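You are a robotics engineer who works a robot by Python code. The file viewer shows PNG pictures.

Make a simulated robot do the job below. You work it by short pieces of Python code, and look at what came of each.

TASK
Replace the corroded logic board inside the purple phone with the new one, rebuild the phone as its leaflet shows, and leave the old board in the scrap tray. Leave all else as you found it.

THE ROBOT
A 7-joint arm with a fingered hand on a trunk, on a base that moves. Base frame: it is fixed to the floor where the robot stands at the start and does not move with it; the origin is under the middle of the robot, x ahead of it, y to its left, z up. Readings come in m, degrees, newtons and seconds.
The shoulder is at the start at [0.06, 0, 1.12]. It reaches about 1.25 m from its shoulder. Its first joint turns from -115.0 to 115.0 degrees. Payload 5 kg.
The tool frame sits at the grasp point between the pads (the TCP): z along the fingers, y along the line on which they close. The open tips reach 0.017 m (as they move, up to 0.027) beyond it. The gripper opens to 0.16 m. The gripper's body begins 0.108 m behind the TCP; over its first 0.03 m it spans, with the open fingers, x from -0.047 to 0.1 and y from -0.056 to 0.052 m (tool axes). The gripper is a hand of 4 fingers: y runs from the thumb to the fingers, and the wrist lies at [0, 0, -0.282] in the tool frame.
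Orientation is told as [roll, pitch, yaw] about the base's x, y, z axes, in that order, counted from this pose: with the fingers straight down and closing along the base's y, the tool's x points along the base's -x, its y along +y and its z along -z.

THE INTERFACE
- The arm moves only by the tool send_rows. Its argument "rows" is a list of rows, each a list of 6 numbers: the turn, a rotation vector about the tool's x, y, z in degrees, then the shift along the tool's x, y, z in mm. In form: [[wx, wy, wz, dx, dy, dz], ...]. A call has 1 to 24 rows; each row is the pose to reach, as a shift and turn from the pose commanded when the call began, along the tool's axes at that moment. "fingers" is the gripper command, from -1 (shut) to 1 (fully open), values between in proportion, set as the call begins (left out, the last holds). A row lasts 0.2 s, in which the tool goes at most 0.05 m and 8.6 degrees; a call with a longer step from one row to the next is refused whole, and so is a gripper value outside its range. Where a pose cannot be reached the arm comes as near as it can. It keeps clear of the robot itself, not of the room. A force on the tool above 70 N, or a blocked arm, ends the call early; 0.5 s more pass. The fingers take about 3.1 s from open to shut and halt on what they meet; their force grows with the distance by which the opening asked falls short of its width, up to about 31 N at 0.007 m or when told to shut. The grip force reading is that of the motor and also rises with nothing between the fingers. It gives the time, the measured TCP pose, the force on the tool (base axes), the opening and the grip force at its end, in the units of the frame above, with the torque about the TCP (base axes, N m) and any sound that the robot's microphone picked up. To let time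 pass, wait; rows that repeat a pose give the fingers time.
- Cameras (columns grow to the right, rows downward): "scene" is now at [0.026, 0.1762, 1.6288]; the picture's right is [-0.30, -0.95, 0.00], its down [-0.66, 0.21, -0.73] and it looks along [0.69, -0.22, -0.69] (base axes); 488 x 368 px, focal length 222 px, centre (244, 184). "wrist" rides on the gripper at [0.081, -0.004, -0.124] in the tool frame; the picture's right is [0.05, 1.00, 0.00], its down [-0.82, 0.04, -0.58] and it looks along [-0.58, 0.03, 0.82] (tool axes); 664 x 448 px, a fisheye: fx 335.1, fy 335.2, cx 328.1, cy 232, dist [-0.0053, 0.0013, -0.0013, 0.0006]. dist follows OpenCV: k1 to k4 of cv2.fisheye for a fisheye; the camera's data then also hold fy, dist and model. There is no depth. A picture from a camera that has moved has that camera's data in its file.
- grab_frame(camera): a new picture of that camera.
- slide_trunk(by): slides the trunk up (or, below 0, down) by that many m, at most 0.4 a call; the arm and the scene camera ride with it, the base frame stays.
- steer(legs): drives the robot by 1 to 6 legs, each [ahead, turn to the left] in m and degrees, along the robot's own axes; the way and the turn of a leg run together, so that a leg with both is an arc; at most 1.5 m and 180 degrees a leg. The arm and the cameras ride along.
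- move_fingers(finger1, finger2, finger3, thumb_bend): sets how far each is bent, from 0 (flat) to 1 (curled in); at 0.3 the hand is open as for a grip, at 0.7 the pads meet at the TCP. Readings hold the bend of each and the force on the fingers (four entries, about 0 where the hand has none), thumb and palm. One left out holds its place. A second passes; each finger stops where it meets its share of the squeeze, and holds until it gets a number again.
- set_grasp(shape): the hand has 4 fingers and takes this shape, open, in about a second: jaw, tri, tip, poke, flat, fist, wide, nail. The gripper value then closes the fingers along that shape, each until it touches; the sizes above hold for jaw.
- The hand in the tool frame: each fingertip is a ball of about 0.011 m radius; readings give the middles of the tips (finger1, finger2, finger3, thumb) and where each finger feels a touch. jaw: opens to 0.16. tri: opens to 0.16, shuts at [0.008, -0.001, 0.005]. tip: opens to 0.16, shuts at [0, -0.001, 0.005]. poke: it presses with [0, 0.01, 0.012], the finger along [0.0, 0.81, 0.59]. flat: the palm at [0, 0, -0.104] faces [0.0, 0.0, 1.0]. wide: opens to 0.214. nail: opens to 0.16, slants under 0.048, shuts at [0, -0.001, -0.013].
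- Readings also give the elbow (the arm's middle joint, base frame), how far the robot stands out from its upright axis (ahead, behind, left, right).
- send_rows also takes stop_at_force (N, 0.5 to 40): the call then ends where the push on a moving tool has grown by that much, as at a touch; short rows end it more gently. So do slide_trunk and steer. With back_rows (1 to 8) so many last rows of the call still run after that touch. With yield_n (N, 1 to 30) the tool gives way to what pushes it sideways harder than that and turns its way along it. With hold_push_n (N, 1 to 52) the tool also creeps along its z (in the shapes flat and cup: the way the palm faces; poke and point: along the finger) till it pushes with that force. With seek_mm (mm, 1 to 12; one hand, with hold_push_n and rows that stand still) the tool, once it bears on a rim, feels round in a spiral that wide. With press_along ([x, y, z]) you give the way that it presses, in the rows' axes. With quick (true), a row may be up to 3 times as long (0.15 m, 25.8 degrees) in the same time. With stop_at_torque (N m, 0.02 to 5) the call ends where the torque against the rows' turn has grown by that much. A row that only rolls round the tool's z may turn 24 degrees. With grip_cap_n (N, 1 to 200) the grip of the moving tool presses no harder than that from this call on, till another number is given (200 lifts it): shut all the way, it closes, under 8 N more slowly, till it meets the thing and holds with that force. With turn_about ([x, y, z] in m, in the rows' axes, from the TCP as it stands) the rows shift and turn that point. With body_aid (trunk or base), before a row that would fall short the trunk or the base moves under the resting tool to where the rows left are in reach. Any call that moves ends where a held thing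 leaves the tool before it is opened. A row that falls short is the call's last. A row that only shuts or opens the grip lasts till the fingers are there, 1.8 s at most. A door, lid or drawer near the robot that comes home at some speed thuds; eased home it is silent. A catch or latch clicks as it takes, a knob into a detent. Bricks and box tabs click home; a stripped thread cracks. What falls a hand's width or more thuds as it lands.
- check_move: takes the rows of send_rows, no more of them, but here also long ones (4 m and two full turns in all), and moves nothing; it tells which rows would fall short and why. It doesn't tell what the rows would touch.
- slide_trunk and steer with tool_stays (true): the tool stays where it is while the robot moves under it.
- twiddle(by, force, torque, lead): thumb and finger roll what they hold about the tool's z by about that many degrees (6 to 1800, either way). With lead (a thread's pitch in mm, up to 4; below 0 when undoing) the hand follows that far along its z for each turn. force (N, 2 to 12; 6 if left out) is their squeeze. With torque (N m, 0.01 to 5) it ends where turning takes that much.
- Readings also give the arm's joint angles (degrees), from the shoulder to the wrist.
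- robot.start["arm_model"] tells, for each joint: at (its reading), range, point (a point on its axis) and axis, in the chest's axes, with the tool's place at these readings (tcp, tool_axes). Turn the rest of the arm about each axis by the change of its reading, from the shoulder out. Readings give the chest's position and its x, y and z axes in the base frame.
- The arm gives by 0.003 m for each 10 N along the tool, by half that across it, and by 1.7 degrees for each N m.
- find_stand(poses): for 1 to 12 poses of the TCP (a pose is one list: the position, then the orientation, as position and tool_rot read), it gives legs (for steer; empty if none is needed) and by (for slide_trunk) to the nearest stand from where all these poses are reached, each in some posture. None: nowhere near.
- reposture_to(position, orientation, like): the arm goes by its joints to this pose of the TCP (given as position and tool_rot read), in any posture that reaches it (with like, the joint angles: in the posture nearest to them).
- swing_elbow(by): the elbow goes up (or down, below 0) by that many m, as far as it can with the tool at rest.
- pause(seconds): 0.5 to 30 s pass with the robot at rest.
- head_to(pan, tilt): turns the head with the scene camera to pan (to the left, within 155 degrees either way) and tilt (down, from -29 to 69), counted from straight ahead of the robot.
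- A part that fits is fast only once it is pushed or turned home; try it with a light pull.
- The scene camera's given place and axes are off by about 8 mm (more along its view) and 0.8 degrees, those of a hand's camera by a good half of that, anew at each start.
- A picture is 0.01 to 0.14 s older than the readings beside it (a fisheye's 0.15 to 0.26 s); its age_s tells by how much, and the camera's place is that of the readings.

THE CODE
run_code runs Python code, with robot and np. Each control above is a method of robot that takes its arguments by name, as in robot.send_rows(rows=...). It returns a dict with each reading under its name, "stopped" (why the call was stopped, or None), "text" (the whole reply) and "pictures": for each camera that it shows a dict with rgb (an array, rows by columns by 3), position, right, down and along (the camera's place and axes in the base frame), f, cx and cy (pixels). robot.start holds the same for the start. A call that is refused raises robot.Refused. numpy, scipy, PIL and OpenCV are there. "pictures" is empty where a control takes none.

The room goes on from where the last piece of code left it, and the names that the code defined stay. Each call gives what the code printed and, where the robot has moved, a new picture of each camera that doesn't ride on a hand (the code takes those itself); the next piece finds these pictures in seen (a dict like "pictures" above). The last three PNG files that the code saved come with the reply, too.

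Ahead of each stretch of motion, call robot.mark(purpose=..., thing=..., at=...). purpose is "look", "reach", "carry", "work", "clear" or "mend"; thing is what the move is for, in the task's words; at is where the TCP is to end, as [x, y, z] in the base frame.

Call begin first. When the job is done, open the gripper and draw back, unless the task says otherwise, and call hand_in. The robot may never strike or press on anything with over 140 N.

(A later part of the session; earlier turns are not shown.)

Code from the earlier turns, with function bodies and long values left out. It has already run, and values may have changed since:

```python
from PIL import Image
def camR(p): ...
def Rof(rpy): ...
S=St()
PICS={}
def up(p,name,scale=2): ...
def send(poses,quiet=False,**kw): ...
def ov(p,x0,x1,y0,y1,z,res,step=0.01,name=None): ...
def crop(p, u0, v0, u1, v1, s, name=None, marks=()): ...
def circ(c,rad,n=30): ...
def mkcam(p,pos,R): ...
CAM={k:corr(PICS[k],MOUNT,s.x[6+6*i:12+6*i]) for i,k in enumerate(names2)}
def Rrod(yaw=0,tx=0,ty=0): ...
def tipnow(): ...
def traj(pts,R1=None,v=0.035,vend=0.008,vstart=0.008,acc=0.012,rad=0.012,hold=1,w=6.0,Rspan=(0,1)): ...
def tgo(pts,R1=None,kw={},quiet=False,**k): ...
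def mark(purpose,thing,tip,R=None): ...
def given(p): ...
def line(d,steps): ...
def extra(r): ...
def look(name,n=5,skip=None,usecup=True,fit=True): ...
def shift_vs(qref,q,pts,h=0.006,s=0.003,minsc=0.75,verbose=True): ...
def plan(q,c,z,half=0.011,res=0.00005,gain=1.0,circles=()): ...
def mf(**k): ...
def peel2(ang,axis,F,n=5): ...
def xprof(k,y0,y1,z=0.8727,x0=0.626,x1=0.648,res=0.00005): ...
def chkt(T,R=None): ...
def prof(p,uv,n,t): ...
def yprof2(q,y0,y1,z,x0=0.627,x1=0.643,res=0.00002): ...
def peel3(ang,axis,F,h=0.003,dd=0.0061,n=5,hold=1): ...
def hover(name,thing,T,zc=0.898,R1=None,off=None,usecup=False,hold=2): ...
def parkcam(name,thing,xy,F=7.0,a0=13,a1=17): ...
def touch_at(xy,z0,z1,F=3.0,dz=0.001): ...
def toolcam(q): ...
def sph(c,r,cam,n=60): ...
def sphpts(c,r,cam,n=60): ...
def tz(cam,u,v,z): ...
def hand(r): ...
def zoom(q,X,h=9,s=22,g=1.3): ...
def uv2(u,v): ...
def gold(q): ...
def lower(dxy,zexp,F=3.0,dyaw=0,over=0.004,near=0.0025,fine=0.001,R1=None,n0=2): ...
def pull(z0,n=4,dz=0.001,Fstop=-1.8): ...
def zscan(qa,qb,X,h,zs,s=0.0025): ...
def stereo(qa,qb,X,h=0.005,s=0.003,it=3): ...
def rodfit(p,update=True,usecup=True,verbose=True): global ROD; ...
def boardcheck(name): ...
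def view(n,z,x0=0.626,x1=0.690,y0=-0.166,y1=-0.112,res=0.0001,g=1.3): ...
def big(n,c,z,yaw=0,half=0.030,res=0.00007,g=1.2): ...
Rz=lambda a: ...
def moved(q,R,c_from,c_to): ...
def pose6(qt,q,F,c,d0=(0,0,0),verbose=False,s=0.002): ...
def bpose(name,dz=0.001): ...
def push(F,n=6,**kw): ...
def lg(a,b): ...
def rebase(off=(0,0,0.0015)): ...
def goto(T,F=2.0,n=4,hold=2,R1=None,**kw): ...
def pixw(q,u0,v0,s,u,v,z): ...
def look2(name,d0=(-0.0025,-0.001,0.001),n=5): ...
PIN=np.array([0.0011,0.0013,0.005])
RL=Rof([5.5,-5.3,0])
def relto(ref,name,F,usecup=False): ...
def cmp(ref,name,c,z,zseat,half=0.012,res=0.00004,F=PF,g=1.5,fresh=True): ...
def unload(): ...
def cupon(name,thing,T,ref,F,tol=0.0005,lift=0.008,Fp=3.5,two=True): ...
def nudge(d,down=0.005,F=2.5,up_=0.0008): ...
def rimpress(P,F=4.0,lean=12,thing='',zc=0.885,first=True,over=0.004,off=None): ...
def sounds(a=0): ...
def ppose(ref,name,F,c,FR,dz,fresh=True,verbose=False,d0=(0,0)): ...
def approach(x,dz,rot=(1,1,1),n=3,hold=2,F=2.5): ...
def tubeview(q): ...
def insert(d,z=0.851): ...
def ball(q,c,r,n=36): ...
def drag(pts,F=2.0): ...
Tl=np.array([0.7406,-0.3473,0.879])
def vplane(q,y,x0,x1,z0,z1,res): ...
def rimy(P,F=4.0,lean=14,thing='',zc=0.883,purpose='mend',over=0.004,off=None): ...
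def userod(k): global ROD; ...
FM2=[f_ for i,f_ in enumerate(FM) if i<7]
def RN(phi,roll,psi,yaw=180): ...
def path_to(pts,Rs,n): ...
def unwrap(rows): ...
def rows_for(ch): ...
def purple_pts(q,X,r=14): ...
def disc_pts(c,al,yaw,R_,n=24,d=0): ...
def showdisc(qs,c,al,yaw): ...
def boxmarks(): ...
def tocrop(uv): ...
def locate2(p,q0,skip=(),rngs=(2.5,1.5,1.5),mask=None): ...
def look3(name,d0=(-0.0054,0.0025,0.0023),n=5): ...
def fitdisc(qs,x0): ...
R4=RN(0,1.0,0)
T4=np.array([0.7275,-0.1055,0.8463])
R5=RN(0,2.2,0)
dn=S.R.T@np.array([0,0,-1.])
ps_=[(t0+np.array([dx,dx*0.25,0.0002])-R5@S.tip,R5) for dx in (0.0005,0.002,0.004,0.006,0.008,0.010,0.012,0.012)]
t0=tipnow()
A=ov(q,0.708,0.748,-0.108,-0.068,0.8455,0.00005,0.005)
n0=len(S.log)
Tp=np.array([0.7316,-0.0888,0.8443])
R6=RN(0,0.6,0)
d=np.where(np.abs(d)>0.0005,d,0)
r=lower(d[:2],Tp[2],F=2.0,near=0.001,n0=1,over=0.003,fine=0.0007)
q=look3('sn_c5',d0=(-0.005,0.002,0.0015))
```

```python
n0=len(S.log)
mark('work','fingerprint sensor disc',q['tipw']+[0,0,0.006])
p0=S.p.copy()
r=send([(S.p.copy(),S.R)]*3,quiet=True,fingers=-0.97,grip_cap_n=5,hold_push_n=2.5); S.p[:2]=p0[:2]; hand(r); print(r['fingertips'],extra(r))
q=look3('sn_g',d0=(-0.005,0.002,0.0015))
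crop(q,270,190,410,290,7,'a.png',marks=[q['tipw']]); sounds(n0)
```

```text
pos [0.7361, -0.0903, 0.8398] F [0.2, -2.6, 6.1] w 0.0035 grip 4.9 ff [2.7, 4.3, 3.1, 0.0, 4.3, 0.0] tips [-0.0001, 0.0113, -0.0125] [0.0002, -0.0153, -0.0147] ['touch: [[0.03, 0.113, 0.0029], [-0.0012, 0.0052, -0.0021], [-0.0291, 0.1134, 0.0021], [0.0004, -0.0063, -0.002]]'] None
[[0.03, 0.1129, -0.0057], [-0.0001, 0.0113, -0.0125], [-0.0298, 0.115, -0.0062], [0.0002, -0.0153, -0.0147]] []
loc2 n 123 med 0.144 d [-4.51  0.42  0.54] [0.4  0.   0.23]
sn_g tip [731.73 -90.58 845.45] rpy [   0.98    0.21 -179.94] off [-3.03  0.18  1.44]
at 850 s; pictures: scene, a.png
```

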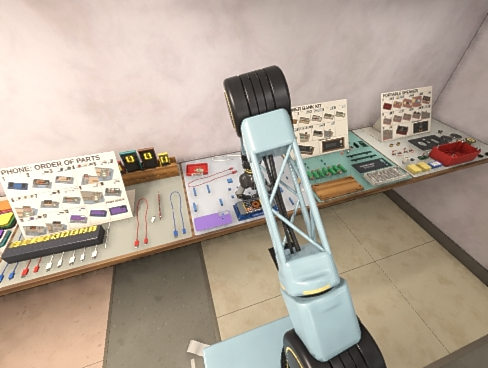

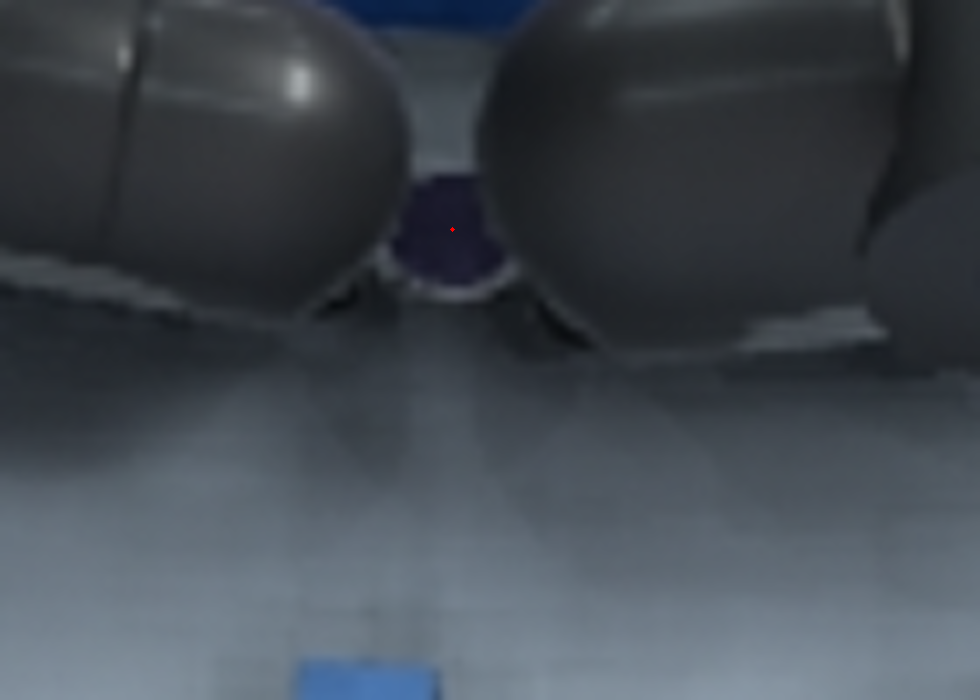

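```python
n0=len(S.log)
mark('carry','fingerprint sensor disc',q['tipw']+[0,0,0.012])
ps_=line([0,0,0.012],[1,1,1.5,2]); r=send(ps_+[ps_[-1]],quiet=True); hand(r); print(r['fingertips'],extra(r))
q=look3('sn_o',d0=(-0.005,0.002,0.0015))
ims=[crop(CAM[k],290,200,390,280,8,marks=[CAM[k]['tipw']]) for k in ('sn_g','sn_o')]
Image.fromarray(np.clip(np.hstack(ims)*1.6,0,255).astype(np.uint8)).save('a.png'); sounds(n0)
for k in ('sens_h','sens_h2','sens_c','lens_c','coil_h','d1'):
    print(k,np.round(CAM[k]['position'],3))
ims=[ov(CAM[k],0.650,0.676,-0.146,-0.120,z,0.00006,0.005) for k,z in (('d1',0.8769),('coil_h',0.8769),('sens_h2',0.8769),('sd_h',0.875))]
Image.fromarray(np.clip(np.hstack(ims)*1.4,0,255).astype(np.uint8)).save('b.png')
```

```text
pos [0.7354, -0.0904, 0.8494] F [-0.3, -1.0, 1.1] w 0.0031 grip 4.8 ff [0.7, 4.0, 1.1, 0.0, 4.1, 0.0] tips [-0.0003, 0.0122, -0.0103] [0.0002, -0.0153, -0.0147] ['touch: [[0.0301, 0.1011, 0.011], [-0.0021, 0.0055, -0.0017], [-0.0301, 0.0953, 0.0054], [-0.0005, -0.0065, -0.0018]]'] None
[[0.03, 0.1012, 0.002], [-0.0003, 0.0122, -0.0103], [-0.0295, 0.1033, 0.0005], [0.0002, -0.0153, -0.0147]] []
loc2 n 108 med 0.144 d [-5.4   1.7   1.35] [0.15 0.12 0.18]
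sn_o tip [730.92 -89.15 855.52] rpy [   0.54   -0.08 -179.92] off [-3.84  1.62 -0.49]
sens_h [ 0.578 -0.152  1.054]
sens_h2 [ 0.578 -0.153  1.054]
sens_c [ 0.577 -0.15   1.045]
lens_c [ 0.608 -0.152  1.049]
coil_h [ 0.586 -0.106  1.052]
d1 [ 0.607 -0.151  1.061]
at 851 s; pictures: scene, a.png, b.png
```

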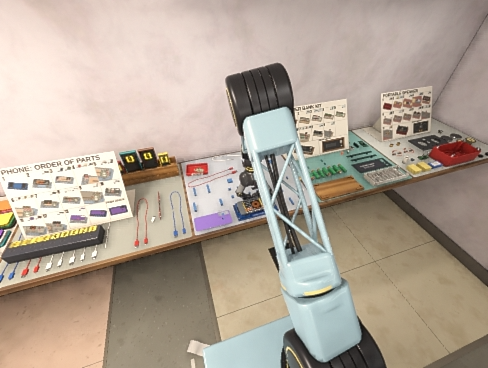

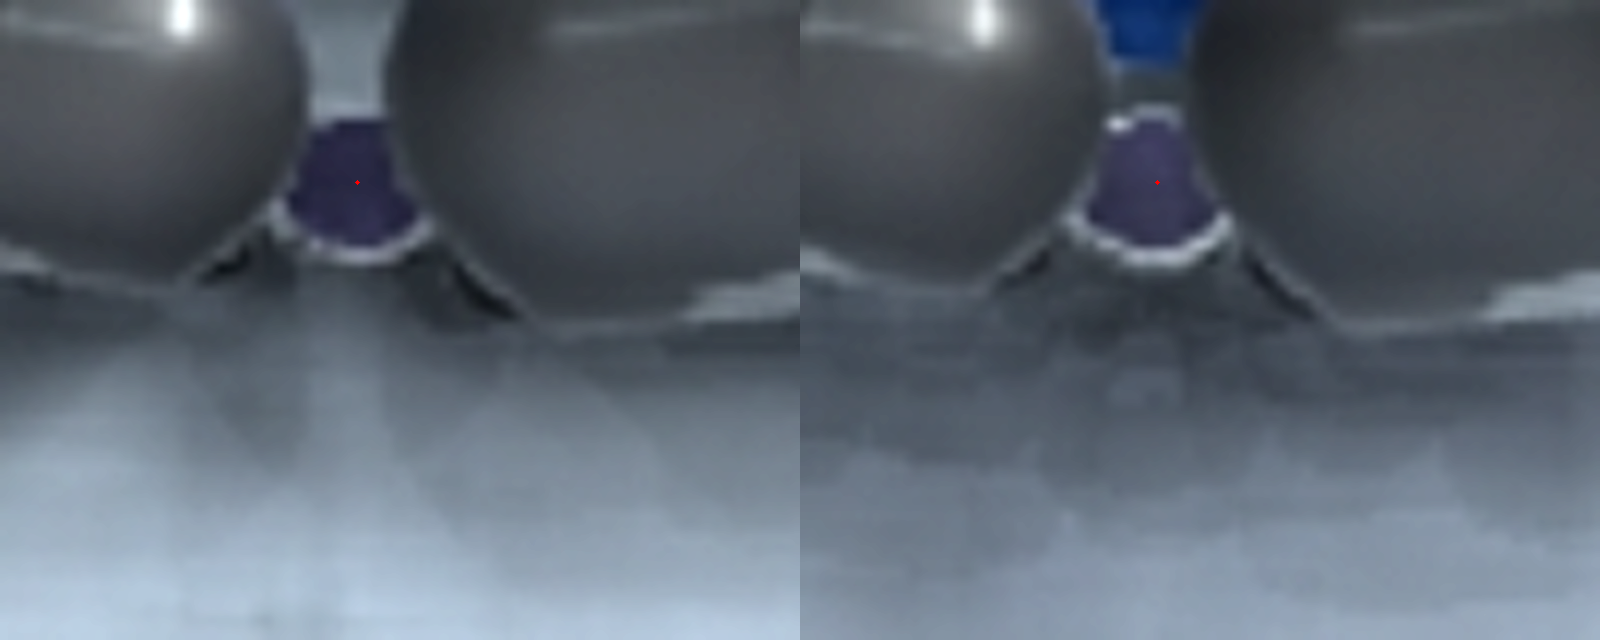

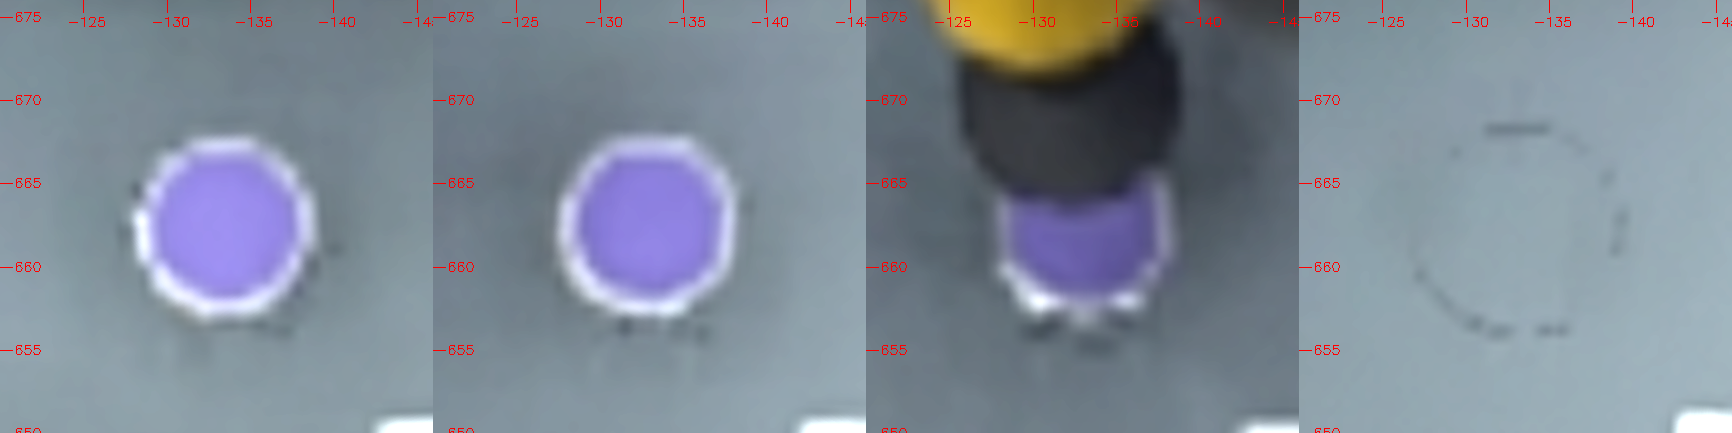

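```python
n0=len(S.log)
for k in ('k_ph','k_p'):
    q_=CAM[k]; g=given(PICS[k]); print(k,np.round((q_['position']-g['position'])*1000,2),np.round((q_['tipw']-(q_['cmd'][0]+q_['cmd'][1]@q_['tip']))*1000,2))
q_=CAM['k_p']; d90=q_['position']-given(PICS['k_p'])['position']
Ts=np.array([0.6623,-0.1330,0.8769]); R7=Rof([0.6,0,-90])
mark('carry','fingerprint sensor disc',Ts,R7)
S.p=S.p-[0,0,0.0015]; t0=tipnow(); S.off=np.array([-0.003,-0.0008,0.0015])
ps_=traj([[t0[0],t0[1],0.897],Ts+[0,0,0.016]-S.off,Ts+[0,0,0.0045]-S.off],R7,v=0.02,rad=0.015,hold=2,Rspan=(0.18,0.9),w=7.5); print(len(ps_))
r=send(ps_,quiet=True); hand(r); print(extra(r))
q=look3('sn_ph',d0=tuple(d90)); up(q,'a.png',2)
d=shift_vs(CAM['sd_h'],q,FM2,minsc=0.7); print(d*1000); sounds(n0)
```

```text
k_ph [-3.48 -1.58 -0.01] [-5.19 -2.31 -0.78]
k_p [-4.35 -0.82  0.18] [-5.63 -2.6   1.09]
20
pos [0.6654, -0.1349, 0.8738] F [0.4, -0.3, -0.1] w 0.0029 grip 5.1 ff [0.0, 3.9, 0.0, 0.0, 3.9, 0.0] tips [-0.0003, 0.0122, -0.0103] [0.0002, -0.0153, -0.0147] ['touch: [-, [-0.0011, 0.0047, -0.0023], -, [0.0002, -0.005, -0.0018]]'] None
[]
loc2 n 202 med 0.184 d [-4.55 -2.17  0.72] [-0.31  0.07  0.11]
sn_ph tip [ 662.32 -134.69  880.69] rpy [  0.53   0.02 -90.11] off [-2.98 -2.49  0.79]
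    [ 646.5 -149.3  875. ] [-0.8  3. ] -1.0
    [ 636.5 -121.3  875. ] [0.44 0.62] 0.85
    [ 638.4 -161.   875. ] [-1.04 -0.24] 0.21
    [ 660.5 -161.   875. ] [0.2 0.6] 0.9
    [666.5 -28.  875. ] [-3. -3.] -1.0
    [692.7 -14.  875. ] [-3. -3.] -1.0
    [640.6 -14.  875. ] [-3. -3.] -1.0
[0.3227 0.6076 0.    ]
at 855 s; pictures: scene, a.png
```

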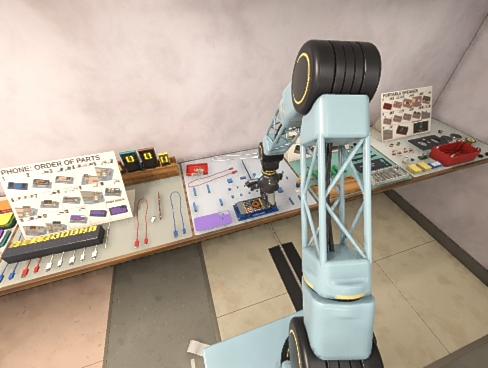

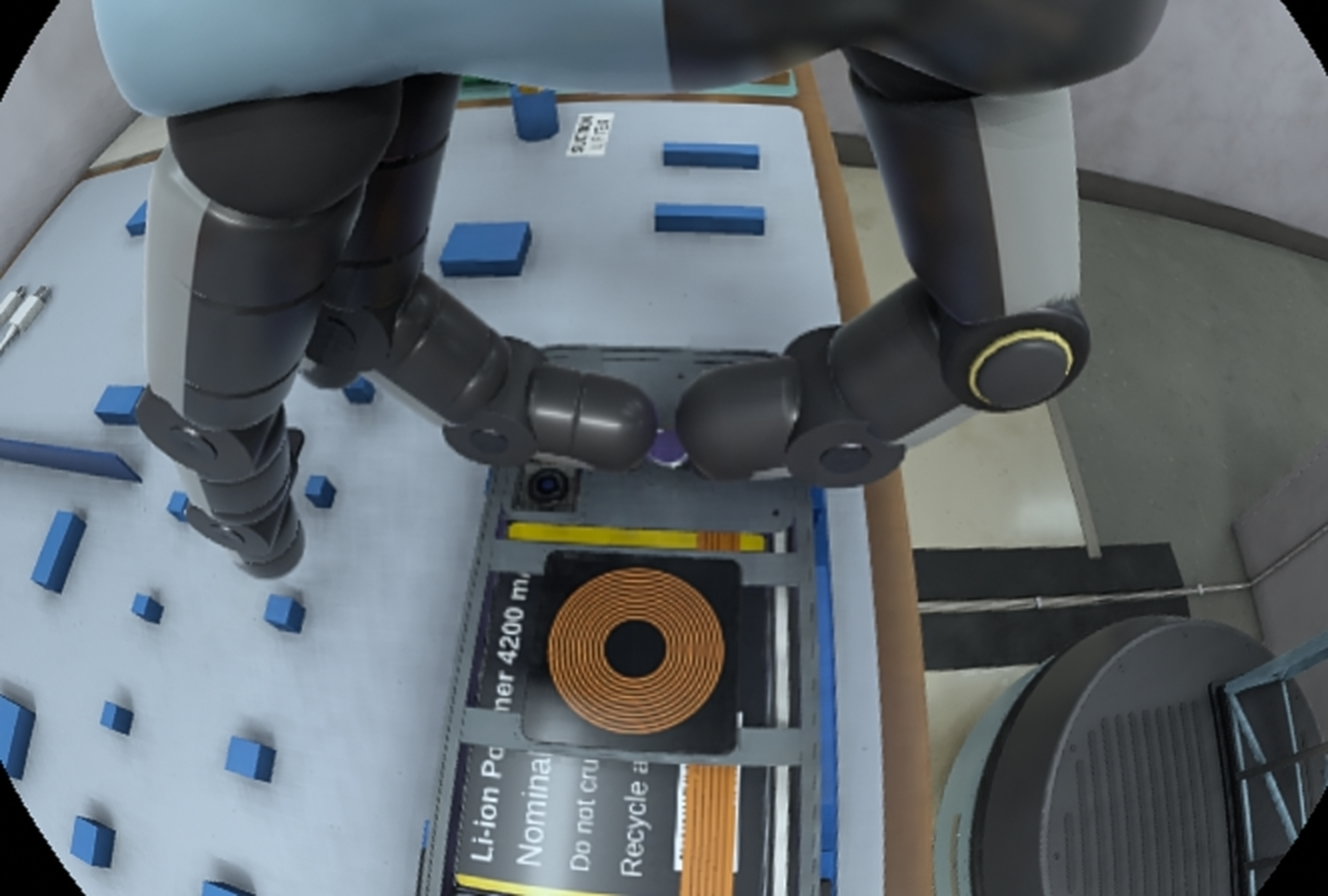

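```python
FS=[(0.6365,-0.1213,0.875,0.003),(0.6605,-0.161,0.875,0.003),(0.6664,-0.0874,0.8762,0.009),(0.6495,-0.113,0.873,0.003),(0.6455,-0.1075,0.876,0.003),(0.6875,-0.1075,0.876,0.003)]
def discview(q,name='b.png',verbose=True):
    d=shift_vs(CAM['sd_h'],q,FS,minsc=0.7,verbose=verbose); qf=mkcam(q,q['position']-d,camR(q)); z=q['tipw'][2]; c=(0.6622,-0.1331)
    ims=[plan(CAM['sd_h'],c,0.875,half=0.012,res=0.00004,gain=1.5,circles=[(c,0.006)]),plan(qf,c,0.875,half=0.012,res=0.00004,gain=1.8,circles=[(c,0.006)]),plan(qf,c,z,half=0.012,res=0.00004,gain=1.8,circles=[(c,0.0054)])]
    Image.fromarray(np.hstack(ims)).save(name); print('frame',np.round(d*1000,2),'ref in ring frame',np.round((q['tipw']-d)*1000,2)); return d
d=discview(q)
```

```text
[ 636.5 -121.3  875. ] [0.44 0.62] 0.85
    [ 660.5 -161.   875. ] [0.2 0.6] 0.9
    [666.4 -87.4 876.2] [0.79 0.74] 0.95
    [ 649.5 -113.   873. ] [ 0.45 -0.23] 0.89
    [ 645.5 -107.5  876. ] [0.75 0.94] 0.95
    [ 687.5 -107.5  876. ] [0.62 0.81] 0.97
frame [0.54 0.68 0.  ] ref in ring frame [ 661.78 -135.37  880.69]
at 855 s; pictures: b.png
```

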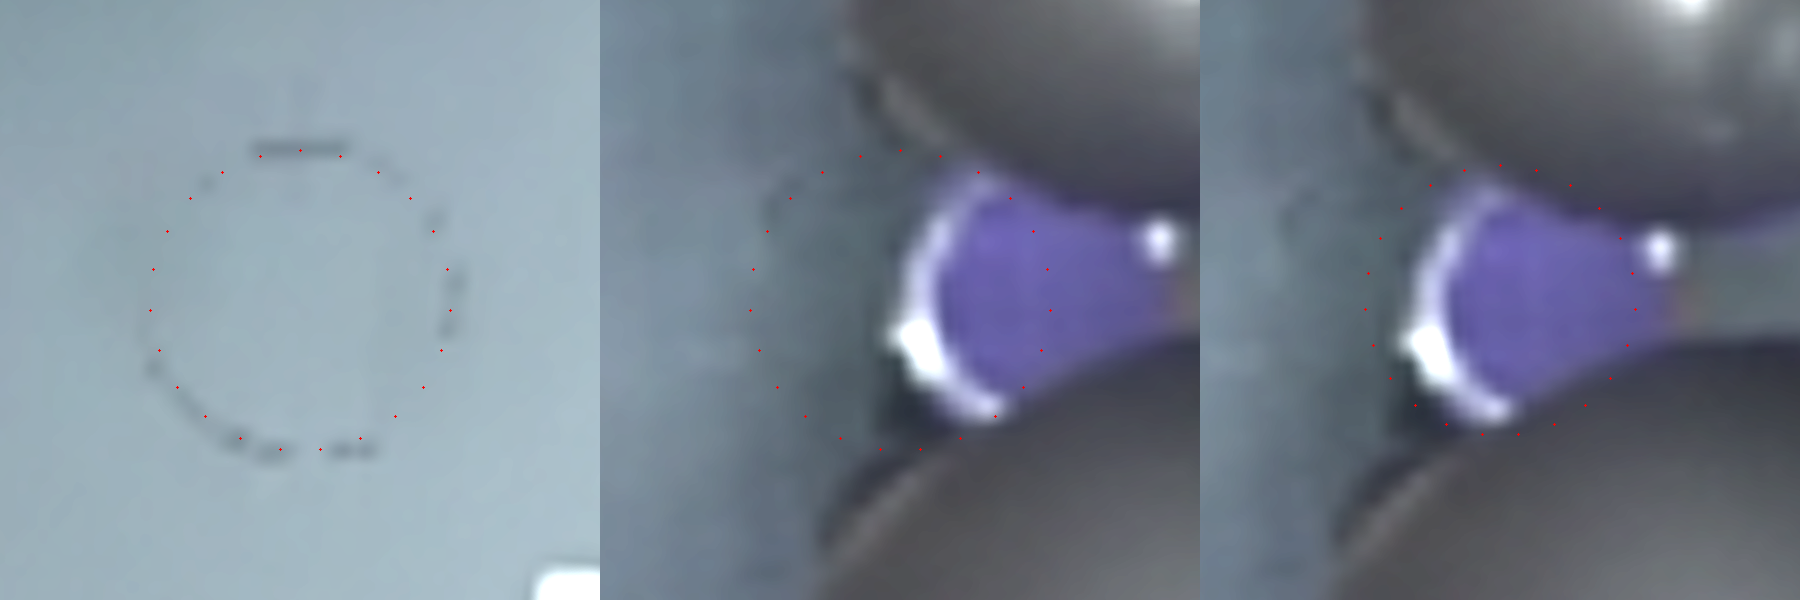

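```python
n0=len(S.log)
r=lower((-0.0001,0.0016),0.8762,F=1.5,near=0.001,n0=2,over=0.003,fine=0.0006); hand(r)
q=look3('sn_p',d0=tuple(d90+[0,-0.001,0.0005])); d=discview(q,verbose=False); sounds(n0)
```

```text
lower: stopped in row 5:  of 9 tip [ 665.2 -130.6  874.8] F [-1.3, 0.9, -0.8] 5.4 ['heard: snap']
pos [0.6666, -0.132, 0.8706] F [-1.3, 0.9, -0.8] w 0.0032 grip 5.4 ff [0.1, 4.7, 0.0, 0.0, 4.6, 0.1] tips [-0.0003, 0.0122, -0.0103] [0.0002, -0.0153, -0.0147] ['touch: [-, [-0.0009, 0.0052, -0.0024], -, [0.0001, -0.0057, -0.002]]', 'heard: snap'] stopped in row 5: the force on the tool changed by as much as was asked; the commanded pose now lies on the row's line, as far along as the tool got
loc2 n 200 med 0.137 d [-3.67 -2.14 -0.09] [-0.29  0.09  0.15]
sn_p tip [ 663.18 -133.22  876.44] rpy [  0.52   0.04 -90.17] off [-2.02 -2.62  1.63]
frame [0.58 0.68 0.  ] ref in ring frame [ 662.61 -133.9   876.44]
517 856.8 ['heard: snap']
at 857 s; pictures: scene, b.png
```

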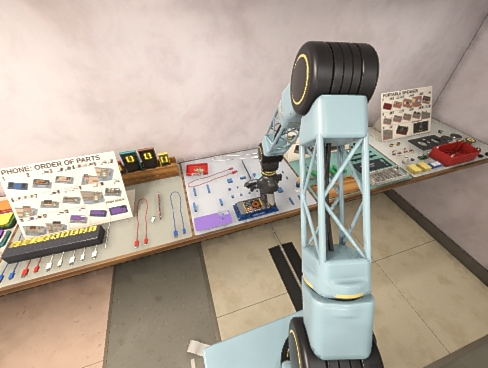

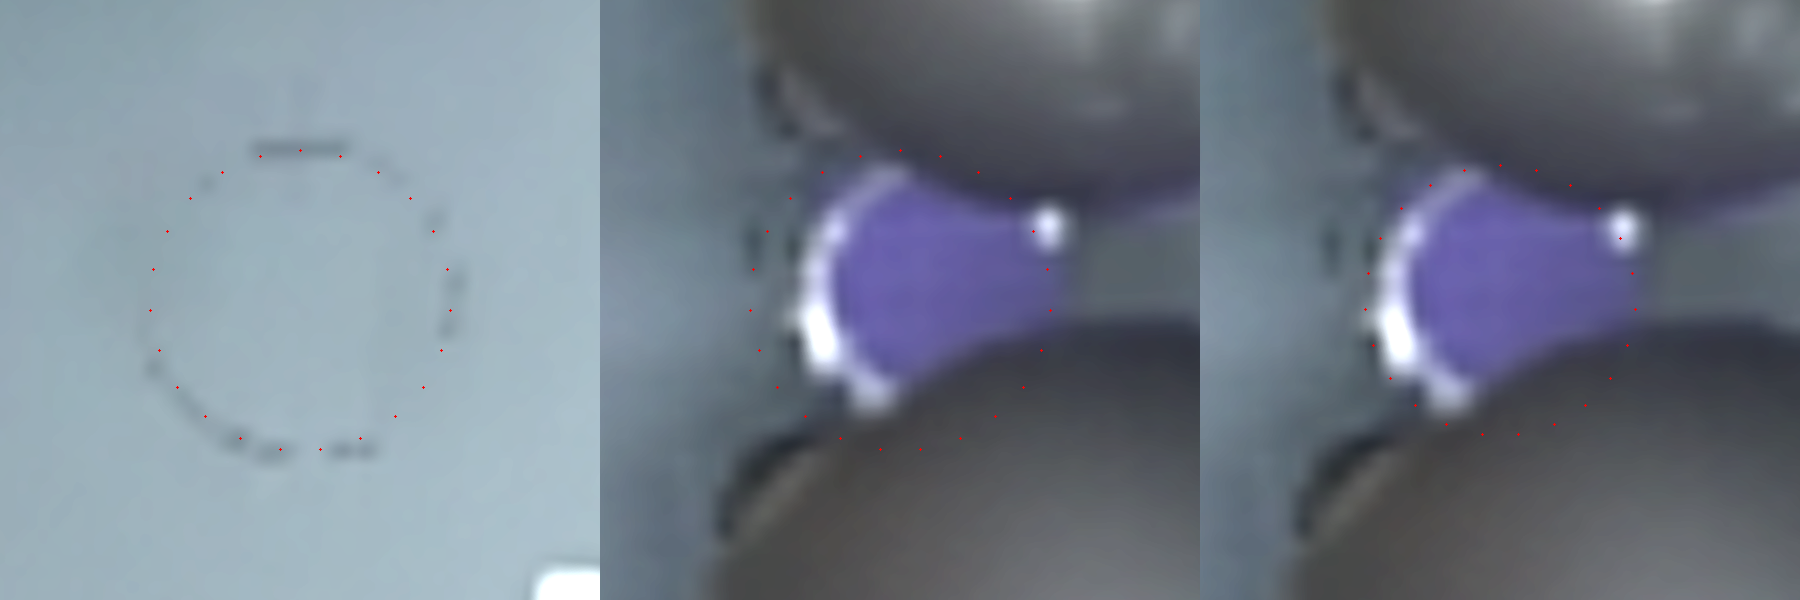

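```python
n0=len(S.log)
mark('clear','fingerprint sensor disc',q['tipw']+[0,0,0.012])
r=send([(S.p+[0,0,0.0003],S.R)]*2+line([0,0,0.012],[0.7,1,1.5])+[(S.p+[0,0,0.012],S.R)],quiet=True,fingers=-0.80); hand(r); print(extra(r))
q=look3('sn_r',d0=tuple(d90+[0,-0.001,0.0005]))
d=shift_vs(CAM['sd_h'],q,FS,minsc=0.7,verbose=False); qf=mkcam(q,q['position']-d,camR(q)); c=(0.6622,-0.1331)
ims=[plan(k,c,0.8769,half=0.012,res=0.00004,gain=1.5,circles=[(c,0.0054)]) for k in (CAM['d1'],CAM['coil_h'],qf)]
Image.fromarray(np.hstack(ims)).save('b.png'); up(q,'a.png',2); sounds(n0)
```

```text
pos [0.6667, -0.1322, 0.8832] F [-0.4, -0.1, 0.8] w 0.0156 grip 0.1 ff [0.1, 0.0, 0.0, 0.1, 0.0, 0.1] tips [-0.0006, 0.0178, -0.0123] [-0.0003, -0.0209, -0.0143] [] None
[]
loc2 n 167 med 0.137 d [-4.76 -1.7   0.04] [-0.19  0.17  0.22]
sn_r tip [ 663.57 -132.2   888.53] rpy [  0.55   0.07 -90.09] off [-1.63 -1.6   1.72]
at 859 s; pictures: scene, b.png, a.png
```

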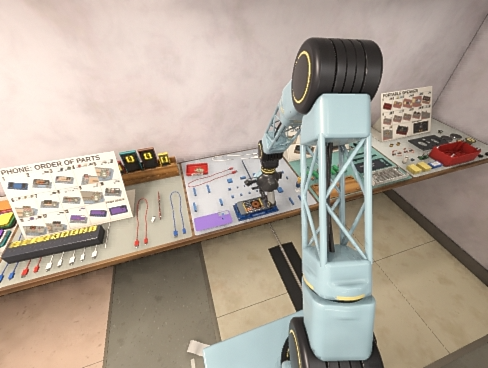

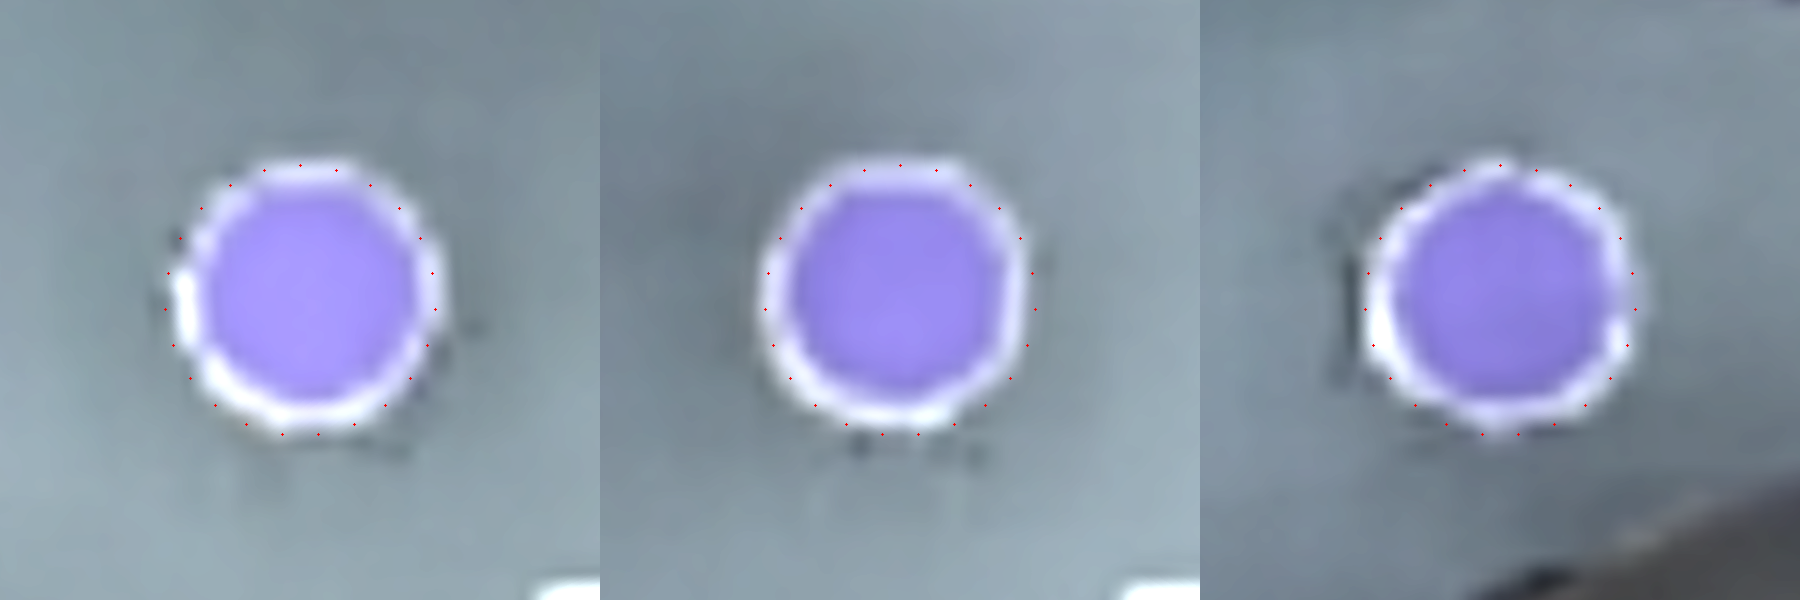

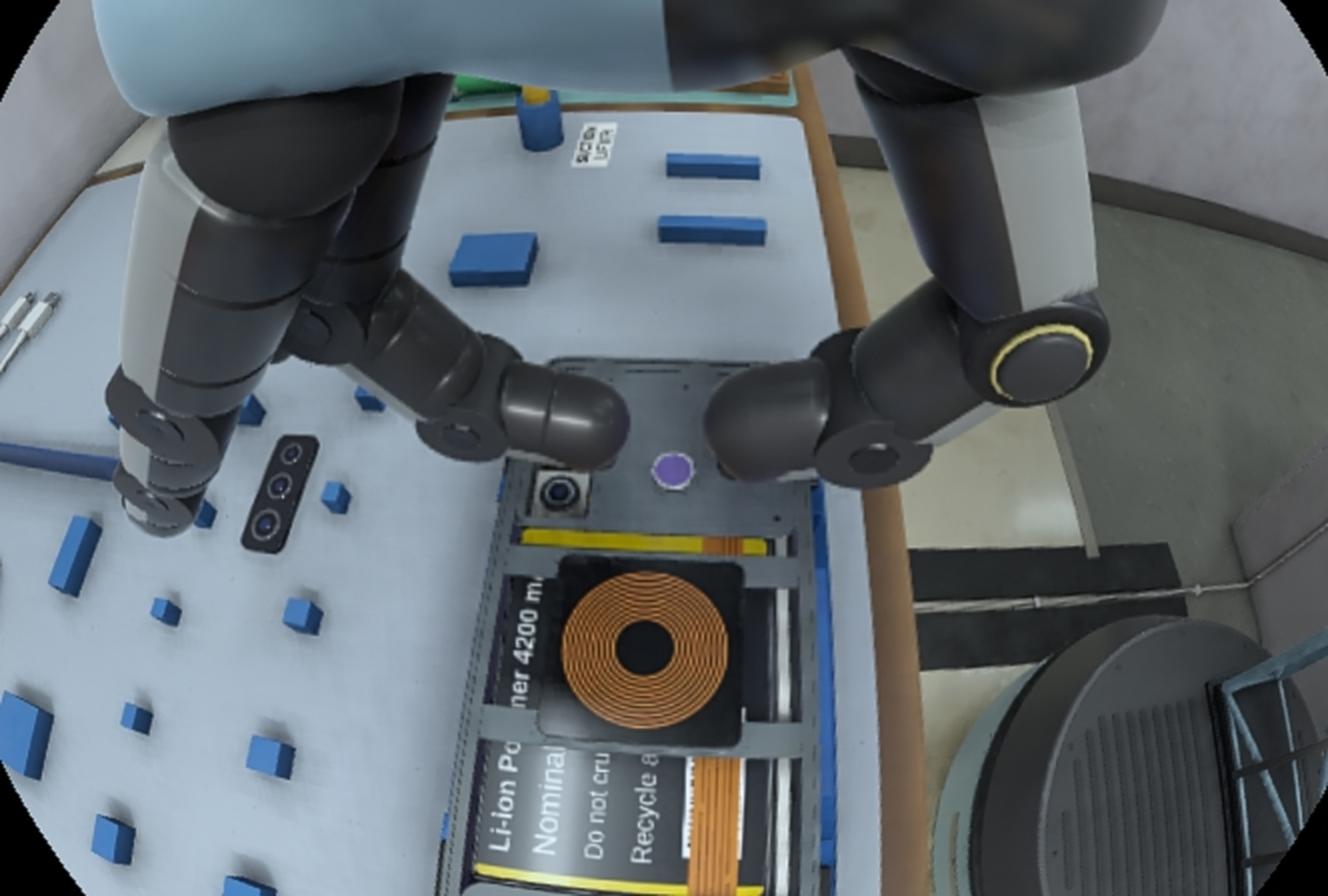

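```python
n0=len(S.log)
S.tip=np.array(PIN,float); S.off=np.array([0.0008,-0.0005,0.0003]); t0=tipnow()
mark('reach','suction lifter',Tl,RL)
ps_=traj([t0+[0.005,-0.02,0.05],Tl+[0,0,0.06]-S.off],RL,v=0.04,rad=0.03,Rspan=(0.08,0.92),hold=0,w=7.5)
r=send(ps_,quiet=True,grip_cap_n=200); print(len(ps_),r['stopped'],extra(r))
r=robot.set_grasp(shape='tip')
r=tgo([Tl+[0,0,0.008]-S.off],RL,v=0.012,kw=dict(fingers=-0.68),quiet=True,hold=5); hand(r)
q=look2('lf_h3',(0.0005,0.0005,0.001))
ims=[plan(CAM[k],(0.7406,-0.3473),0.903,half=0.013,res=0.00005,gain=1.8,circles=[((0.7406,-0.3473),0.0062)]) for k in ('lf_h','lf_h3')]
ims2=[plan(CAM[k],(0.7406,-0.3473),0.869,half=0.013,res=0.00005,gain=1.8,circles=[((0.7406,-0.3473),0.0062)]) for k in ('lf_h','lf_h3')]
Image.fromarray(np.vstack([np.hstack(ims),np.hstack(ims2)])).save('a.png'); sounds(n0)
```

```text
18 None []
pos [0.743, -0.3505, 0.8913] F [0.1, 0.7, 0.0] w 0.0298 grip 0.0 ff [0.0, 0.0, 0.0, 0.0, 0.0, 0.0] tips [0.0004, 0.0227, 0.0057] [0.0002, -0.0291, 0.0038] [] None
loc n 234 med 0.105 d [ 0.12 -0.09  1.96] [-0.11 -0.17  0.08]
lf_h3 tip [ 742.32 -348.25  887.27] rpy [ 5.73 -5.67 -0.13] off [ 2.52 -1.45  0.57]
at 867 s; pictures: scene, a.png
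```

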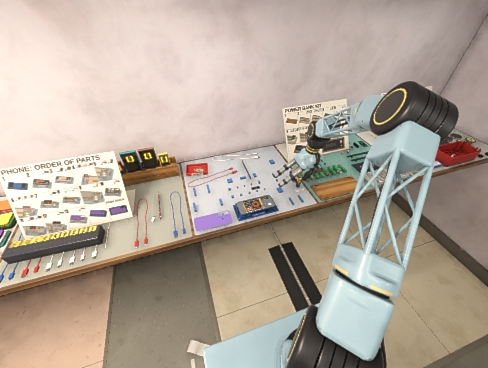

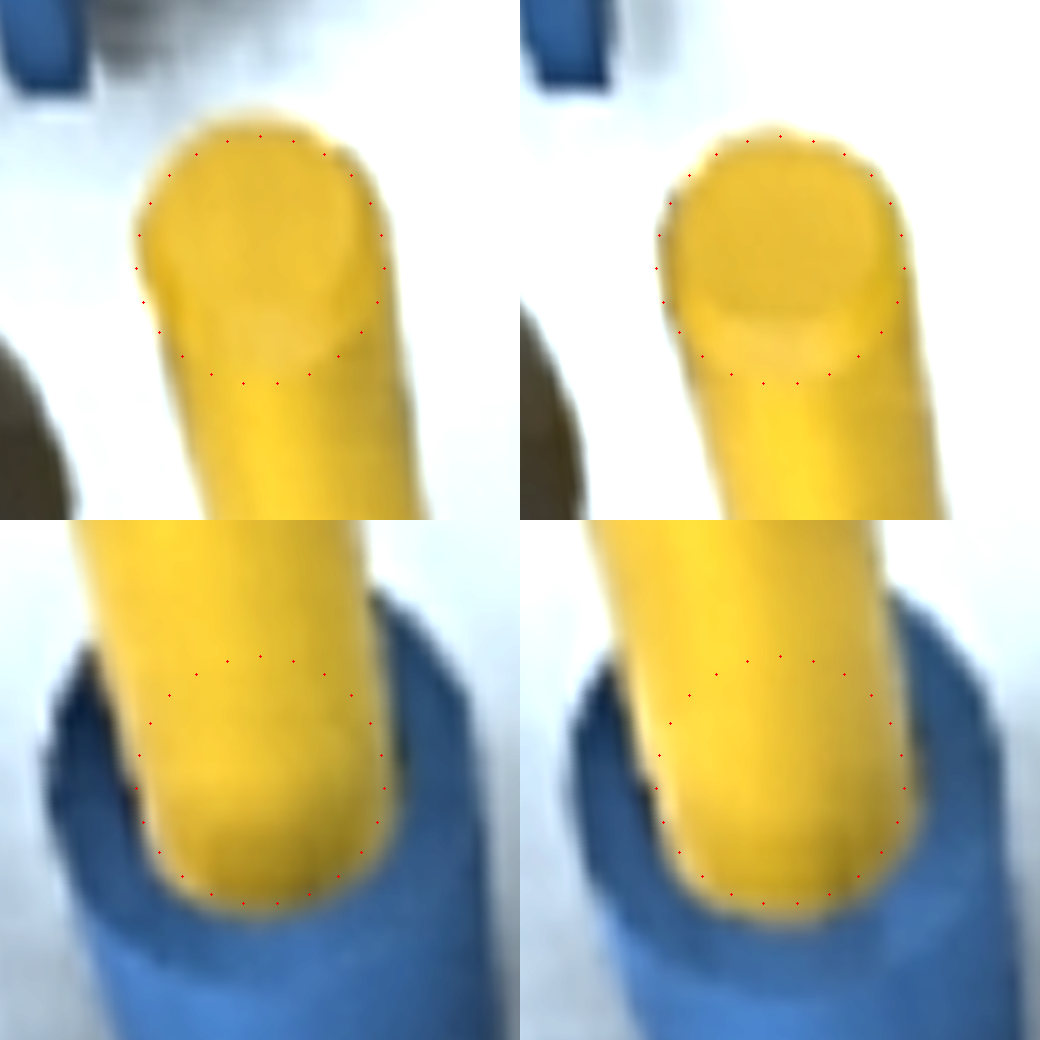

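```python
n0=len(S.log)
r=goto(np.array([0.7406,-0.3476,0.8793]),F=0,n=3,hold=2,fingers=-0.76)
q=look2('lf_h4',(0.0005,0.0005,0.001))
d=np.array([0.7406,-0.3476,0.8793])-q['tipw']; print(np.round(d*1000,2))
if np.abs(d[:2]).max()<0.0009:
    r=send([(S.p,S.R)]*2,quiet=True,fingers=-1,grip_cap_n=200); hand(r)
    q=look2('lf_c2',(0.0005,0.0005,0.001))
```

```text
pos [0.7409, -0.3497, 0.8844] F [-0.1, 0.3, -0.2] w 0.0202 grip 0.0 ff [0.0, 0.0, 0.0, 0.1, 0.0, 0.1] tips [0.0004, 0.0192, 0.0061] [-0.0007, -0.0217, 0.0044] [] None
loc n 260 med 0.128 d [-1.11 -0.13 -0.3 ] [-0.1  -0.12  0.18]
lf_h4 tip [ 740.23 -346.88  879.81] rpy [ 5.75 -5.6  -0.09] off [ 2.15 -0.72  1.08]
[ 0.37 -0.72 -0.51]
pos [0.7409, -0.3499, 0.8843] F [0.6, -0.6, 1.0] w 0.0106 grip 30.9 ff [0.1, 27.3, 0.0, 0.1, 27.8, 0.0] tips [0.0, 0.0132, 0.006] [-0.0001, -0.0161, 0.0039] ['touch: [-, [0.0005, 0.0059, 0.0042], -, [0.0005, -0.0055, 0.0039]]'] None
loc n 271 med 0.13 d [-1.19 -0.04 -0.12] [-0.1  -0.14  0.16]
lf_c2 tip [ 740.23 -347.09  879.83] rpy [ 5.72 -5.63 -0.11] off [ 2.15 -0.94  1.09]
at 870 s; pictures: scene
```

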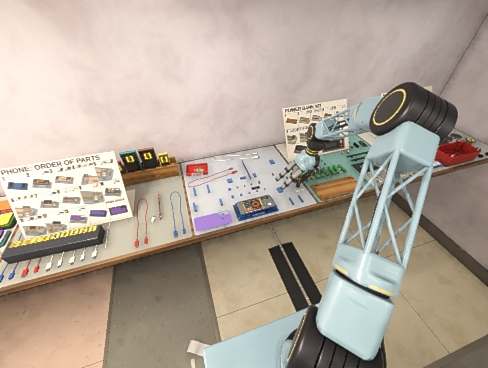

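```python
n0=len(S.log)
userod('lf_o'); t0=tipnow()
Tq=np.array([0.7977,-0.1395,0.8463])
mark('reach','camera lens strip',Tq,Rrod(0,0,0))
r=tgo([t0+[0,0,0.04]],None,v=0.012,quiet=True,hold=0,vstart=0.004,acc=0.004); print(r['force'],r['stopped'],extra(r))
q=look('lf_o2')
R1=Rrod(0,0,0); S.off=np.array([0.0,-0.0005,0.0012])
r=tgo([Tq+[-0.004,-0.014,0.03]-S.off,Tq+[0,0,0.007]-S.off],R1,v=0.035,rad=0.018,quiet=True,hold=2); print(r['force'],extra(r))
q=look('ls_h',fit=False); x_=rodfit(PICS['ls_h'],update=False,usecup=False); up(q,'a.png',2)
ims=[ov(CAM[k],0.784,0.812,-0.166,-0.114,0.8463,0.00008,0.005) for k in ('lens_p','sd_o','ls_h')]
ims2=[ov(CAM[k],0.677,0.705,-0.167,-0.115,0.8782,0.00008,0.005) for k in ('lens_c','d1','sd_h')]
Image.fromarray(np.clip(np.vstack([np.hstack(ims),np.hstack(ims2)])*1.5,0,255).astype(np.uint8)).save('b.png'); sounds(n0)
```

```text
[0.5, -0.1, -0.4] None []
rod tip [ 4.46 -2.03 39.59] pitch 5.56 roll -5.99 med 0.18 pinch x 1.10
loc n 262 med 0.113 d [ 0.11  1.27 -2.12] [-0.13 -0.27  0.11]
lf_o2 tip [ 739.88 -345.46  883.91] lean [ 0.21 -0.24] off [1.94 0.7  0.08] ['touch: [-, [-0.0001, 0.0075, 0.004], -, [0.001, -0.0058, 0.004]]']
[0.6, -0.2, -0.5] []
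loc n 275 med 0.181 d [-0.25 -1.13  1.39] [-0.17 -0.11  0.03]
ls_h tip [ 798.97 -139.28  854.28] lean [0.01 0.13] off [ 1.27 -0.28  2.18] ['touch: [-, [0.0003, 0.0063, 0.0035], -, [0.0004, -0.0059, 0.0041]]']
rod tip [ 4.51 -2.   39.51] pitch 5.65 roll -5.88 med 0.11 pinch x 1.10
at 874 s; pictures: scene, a.png, b.png
```

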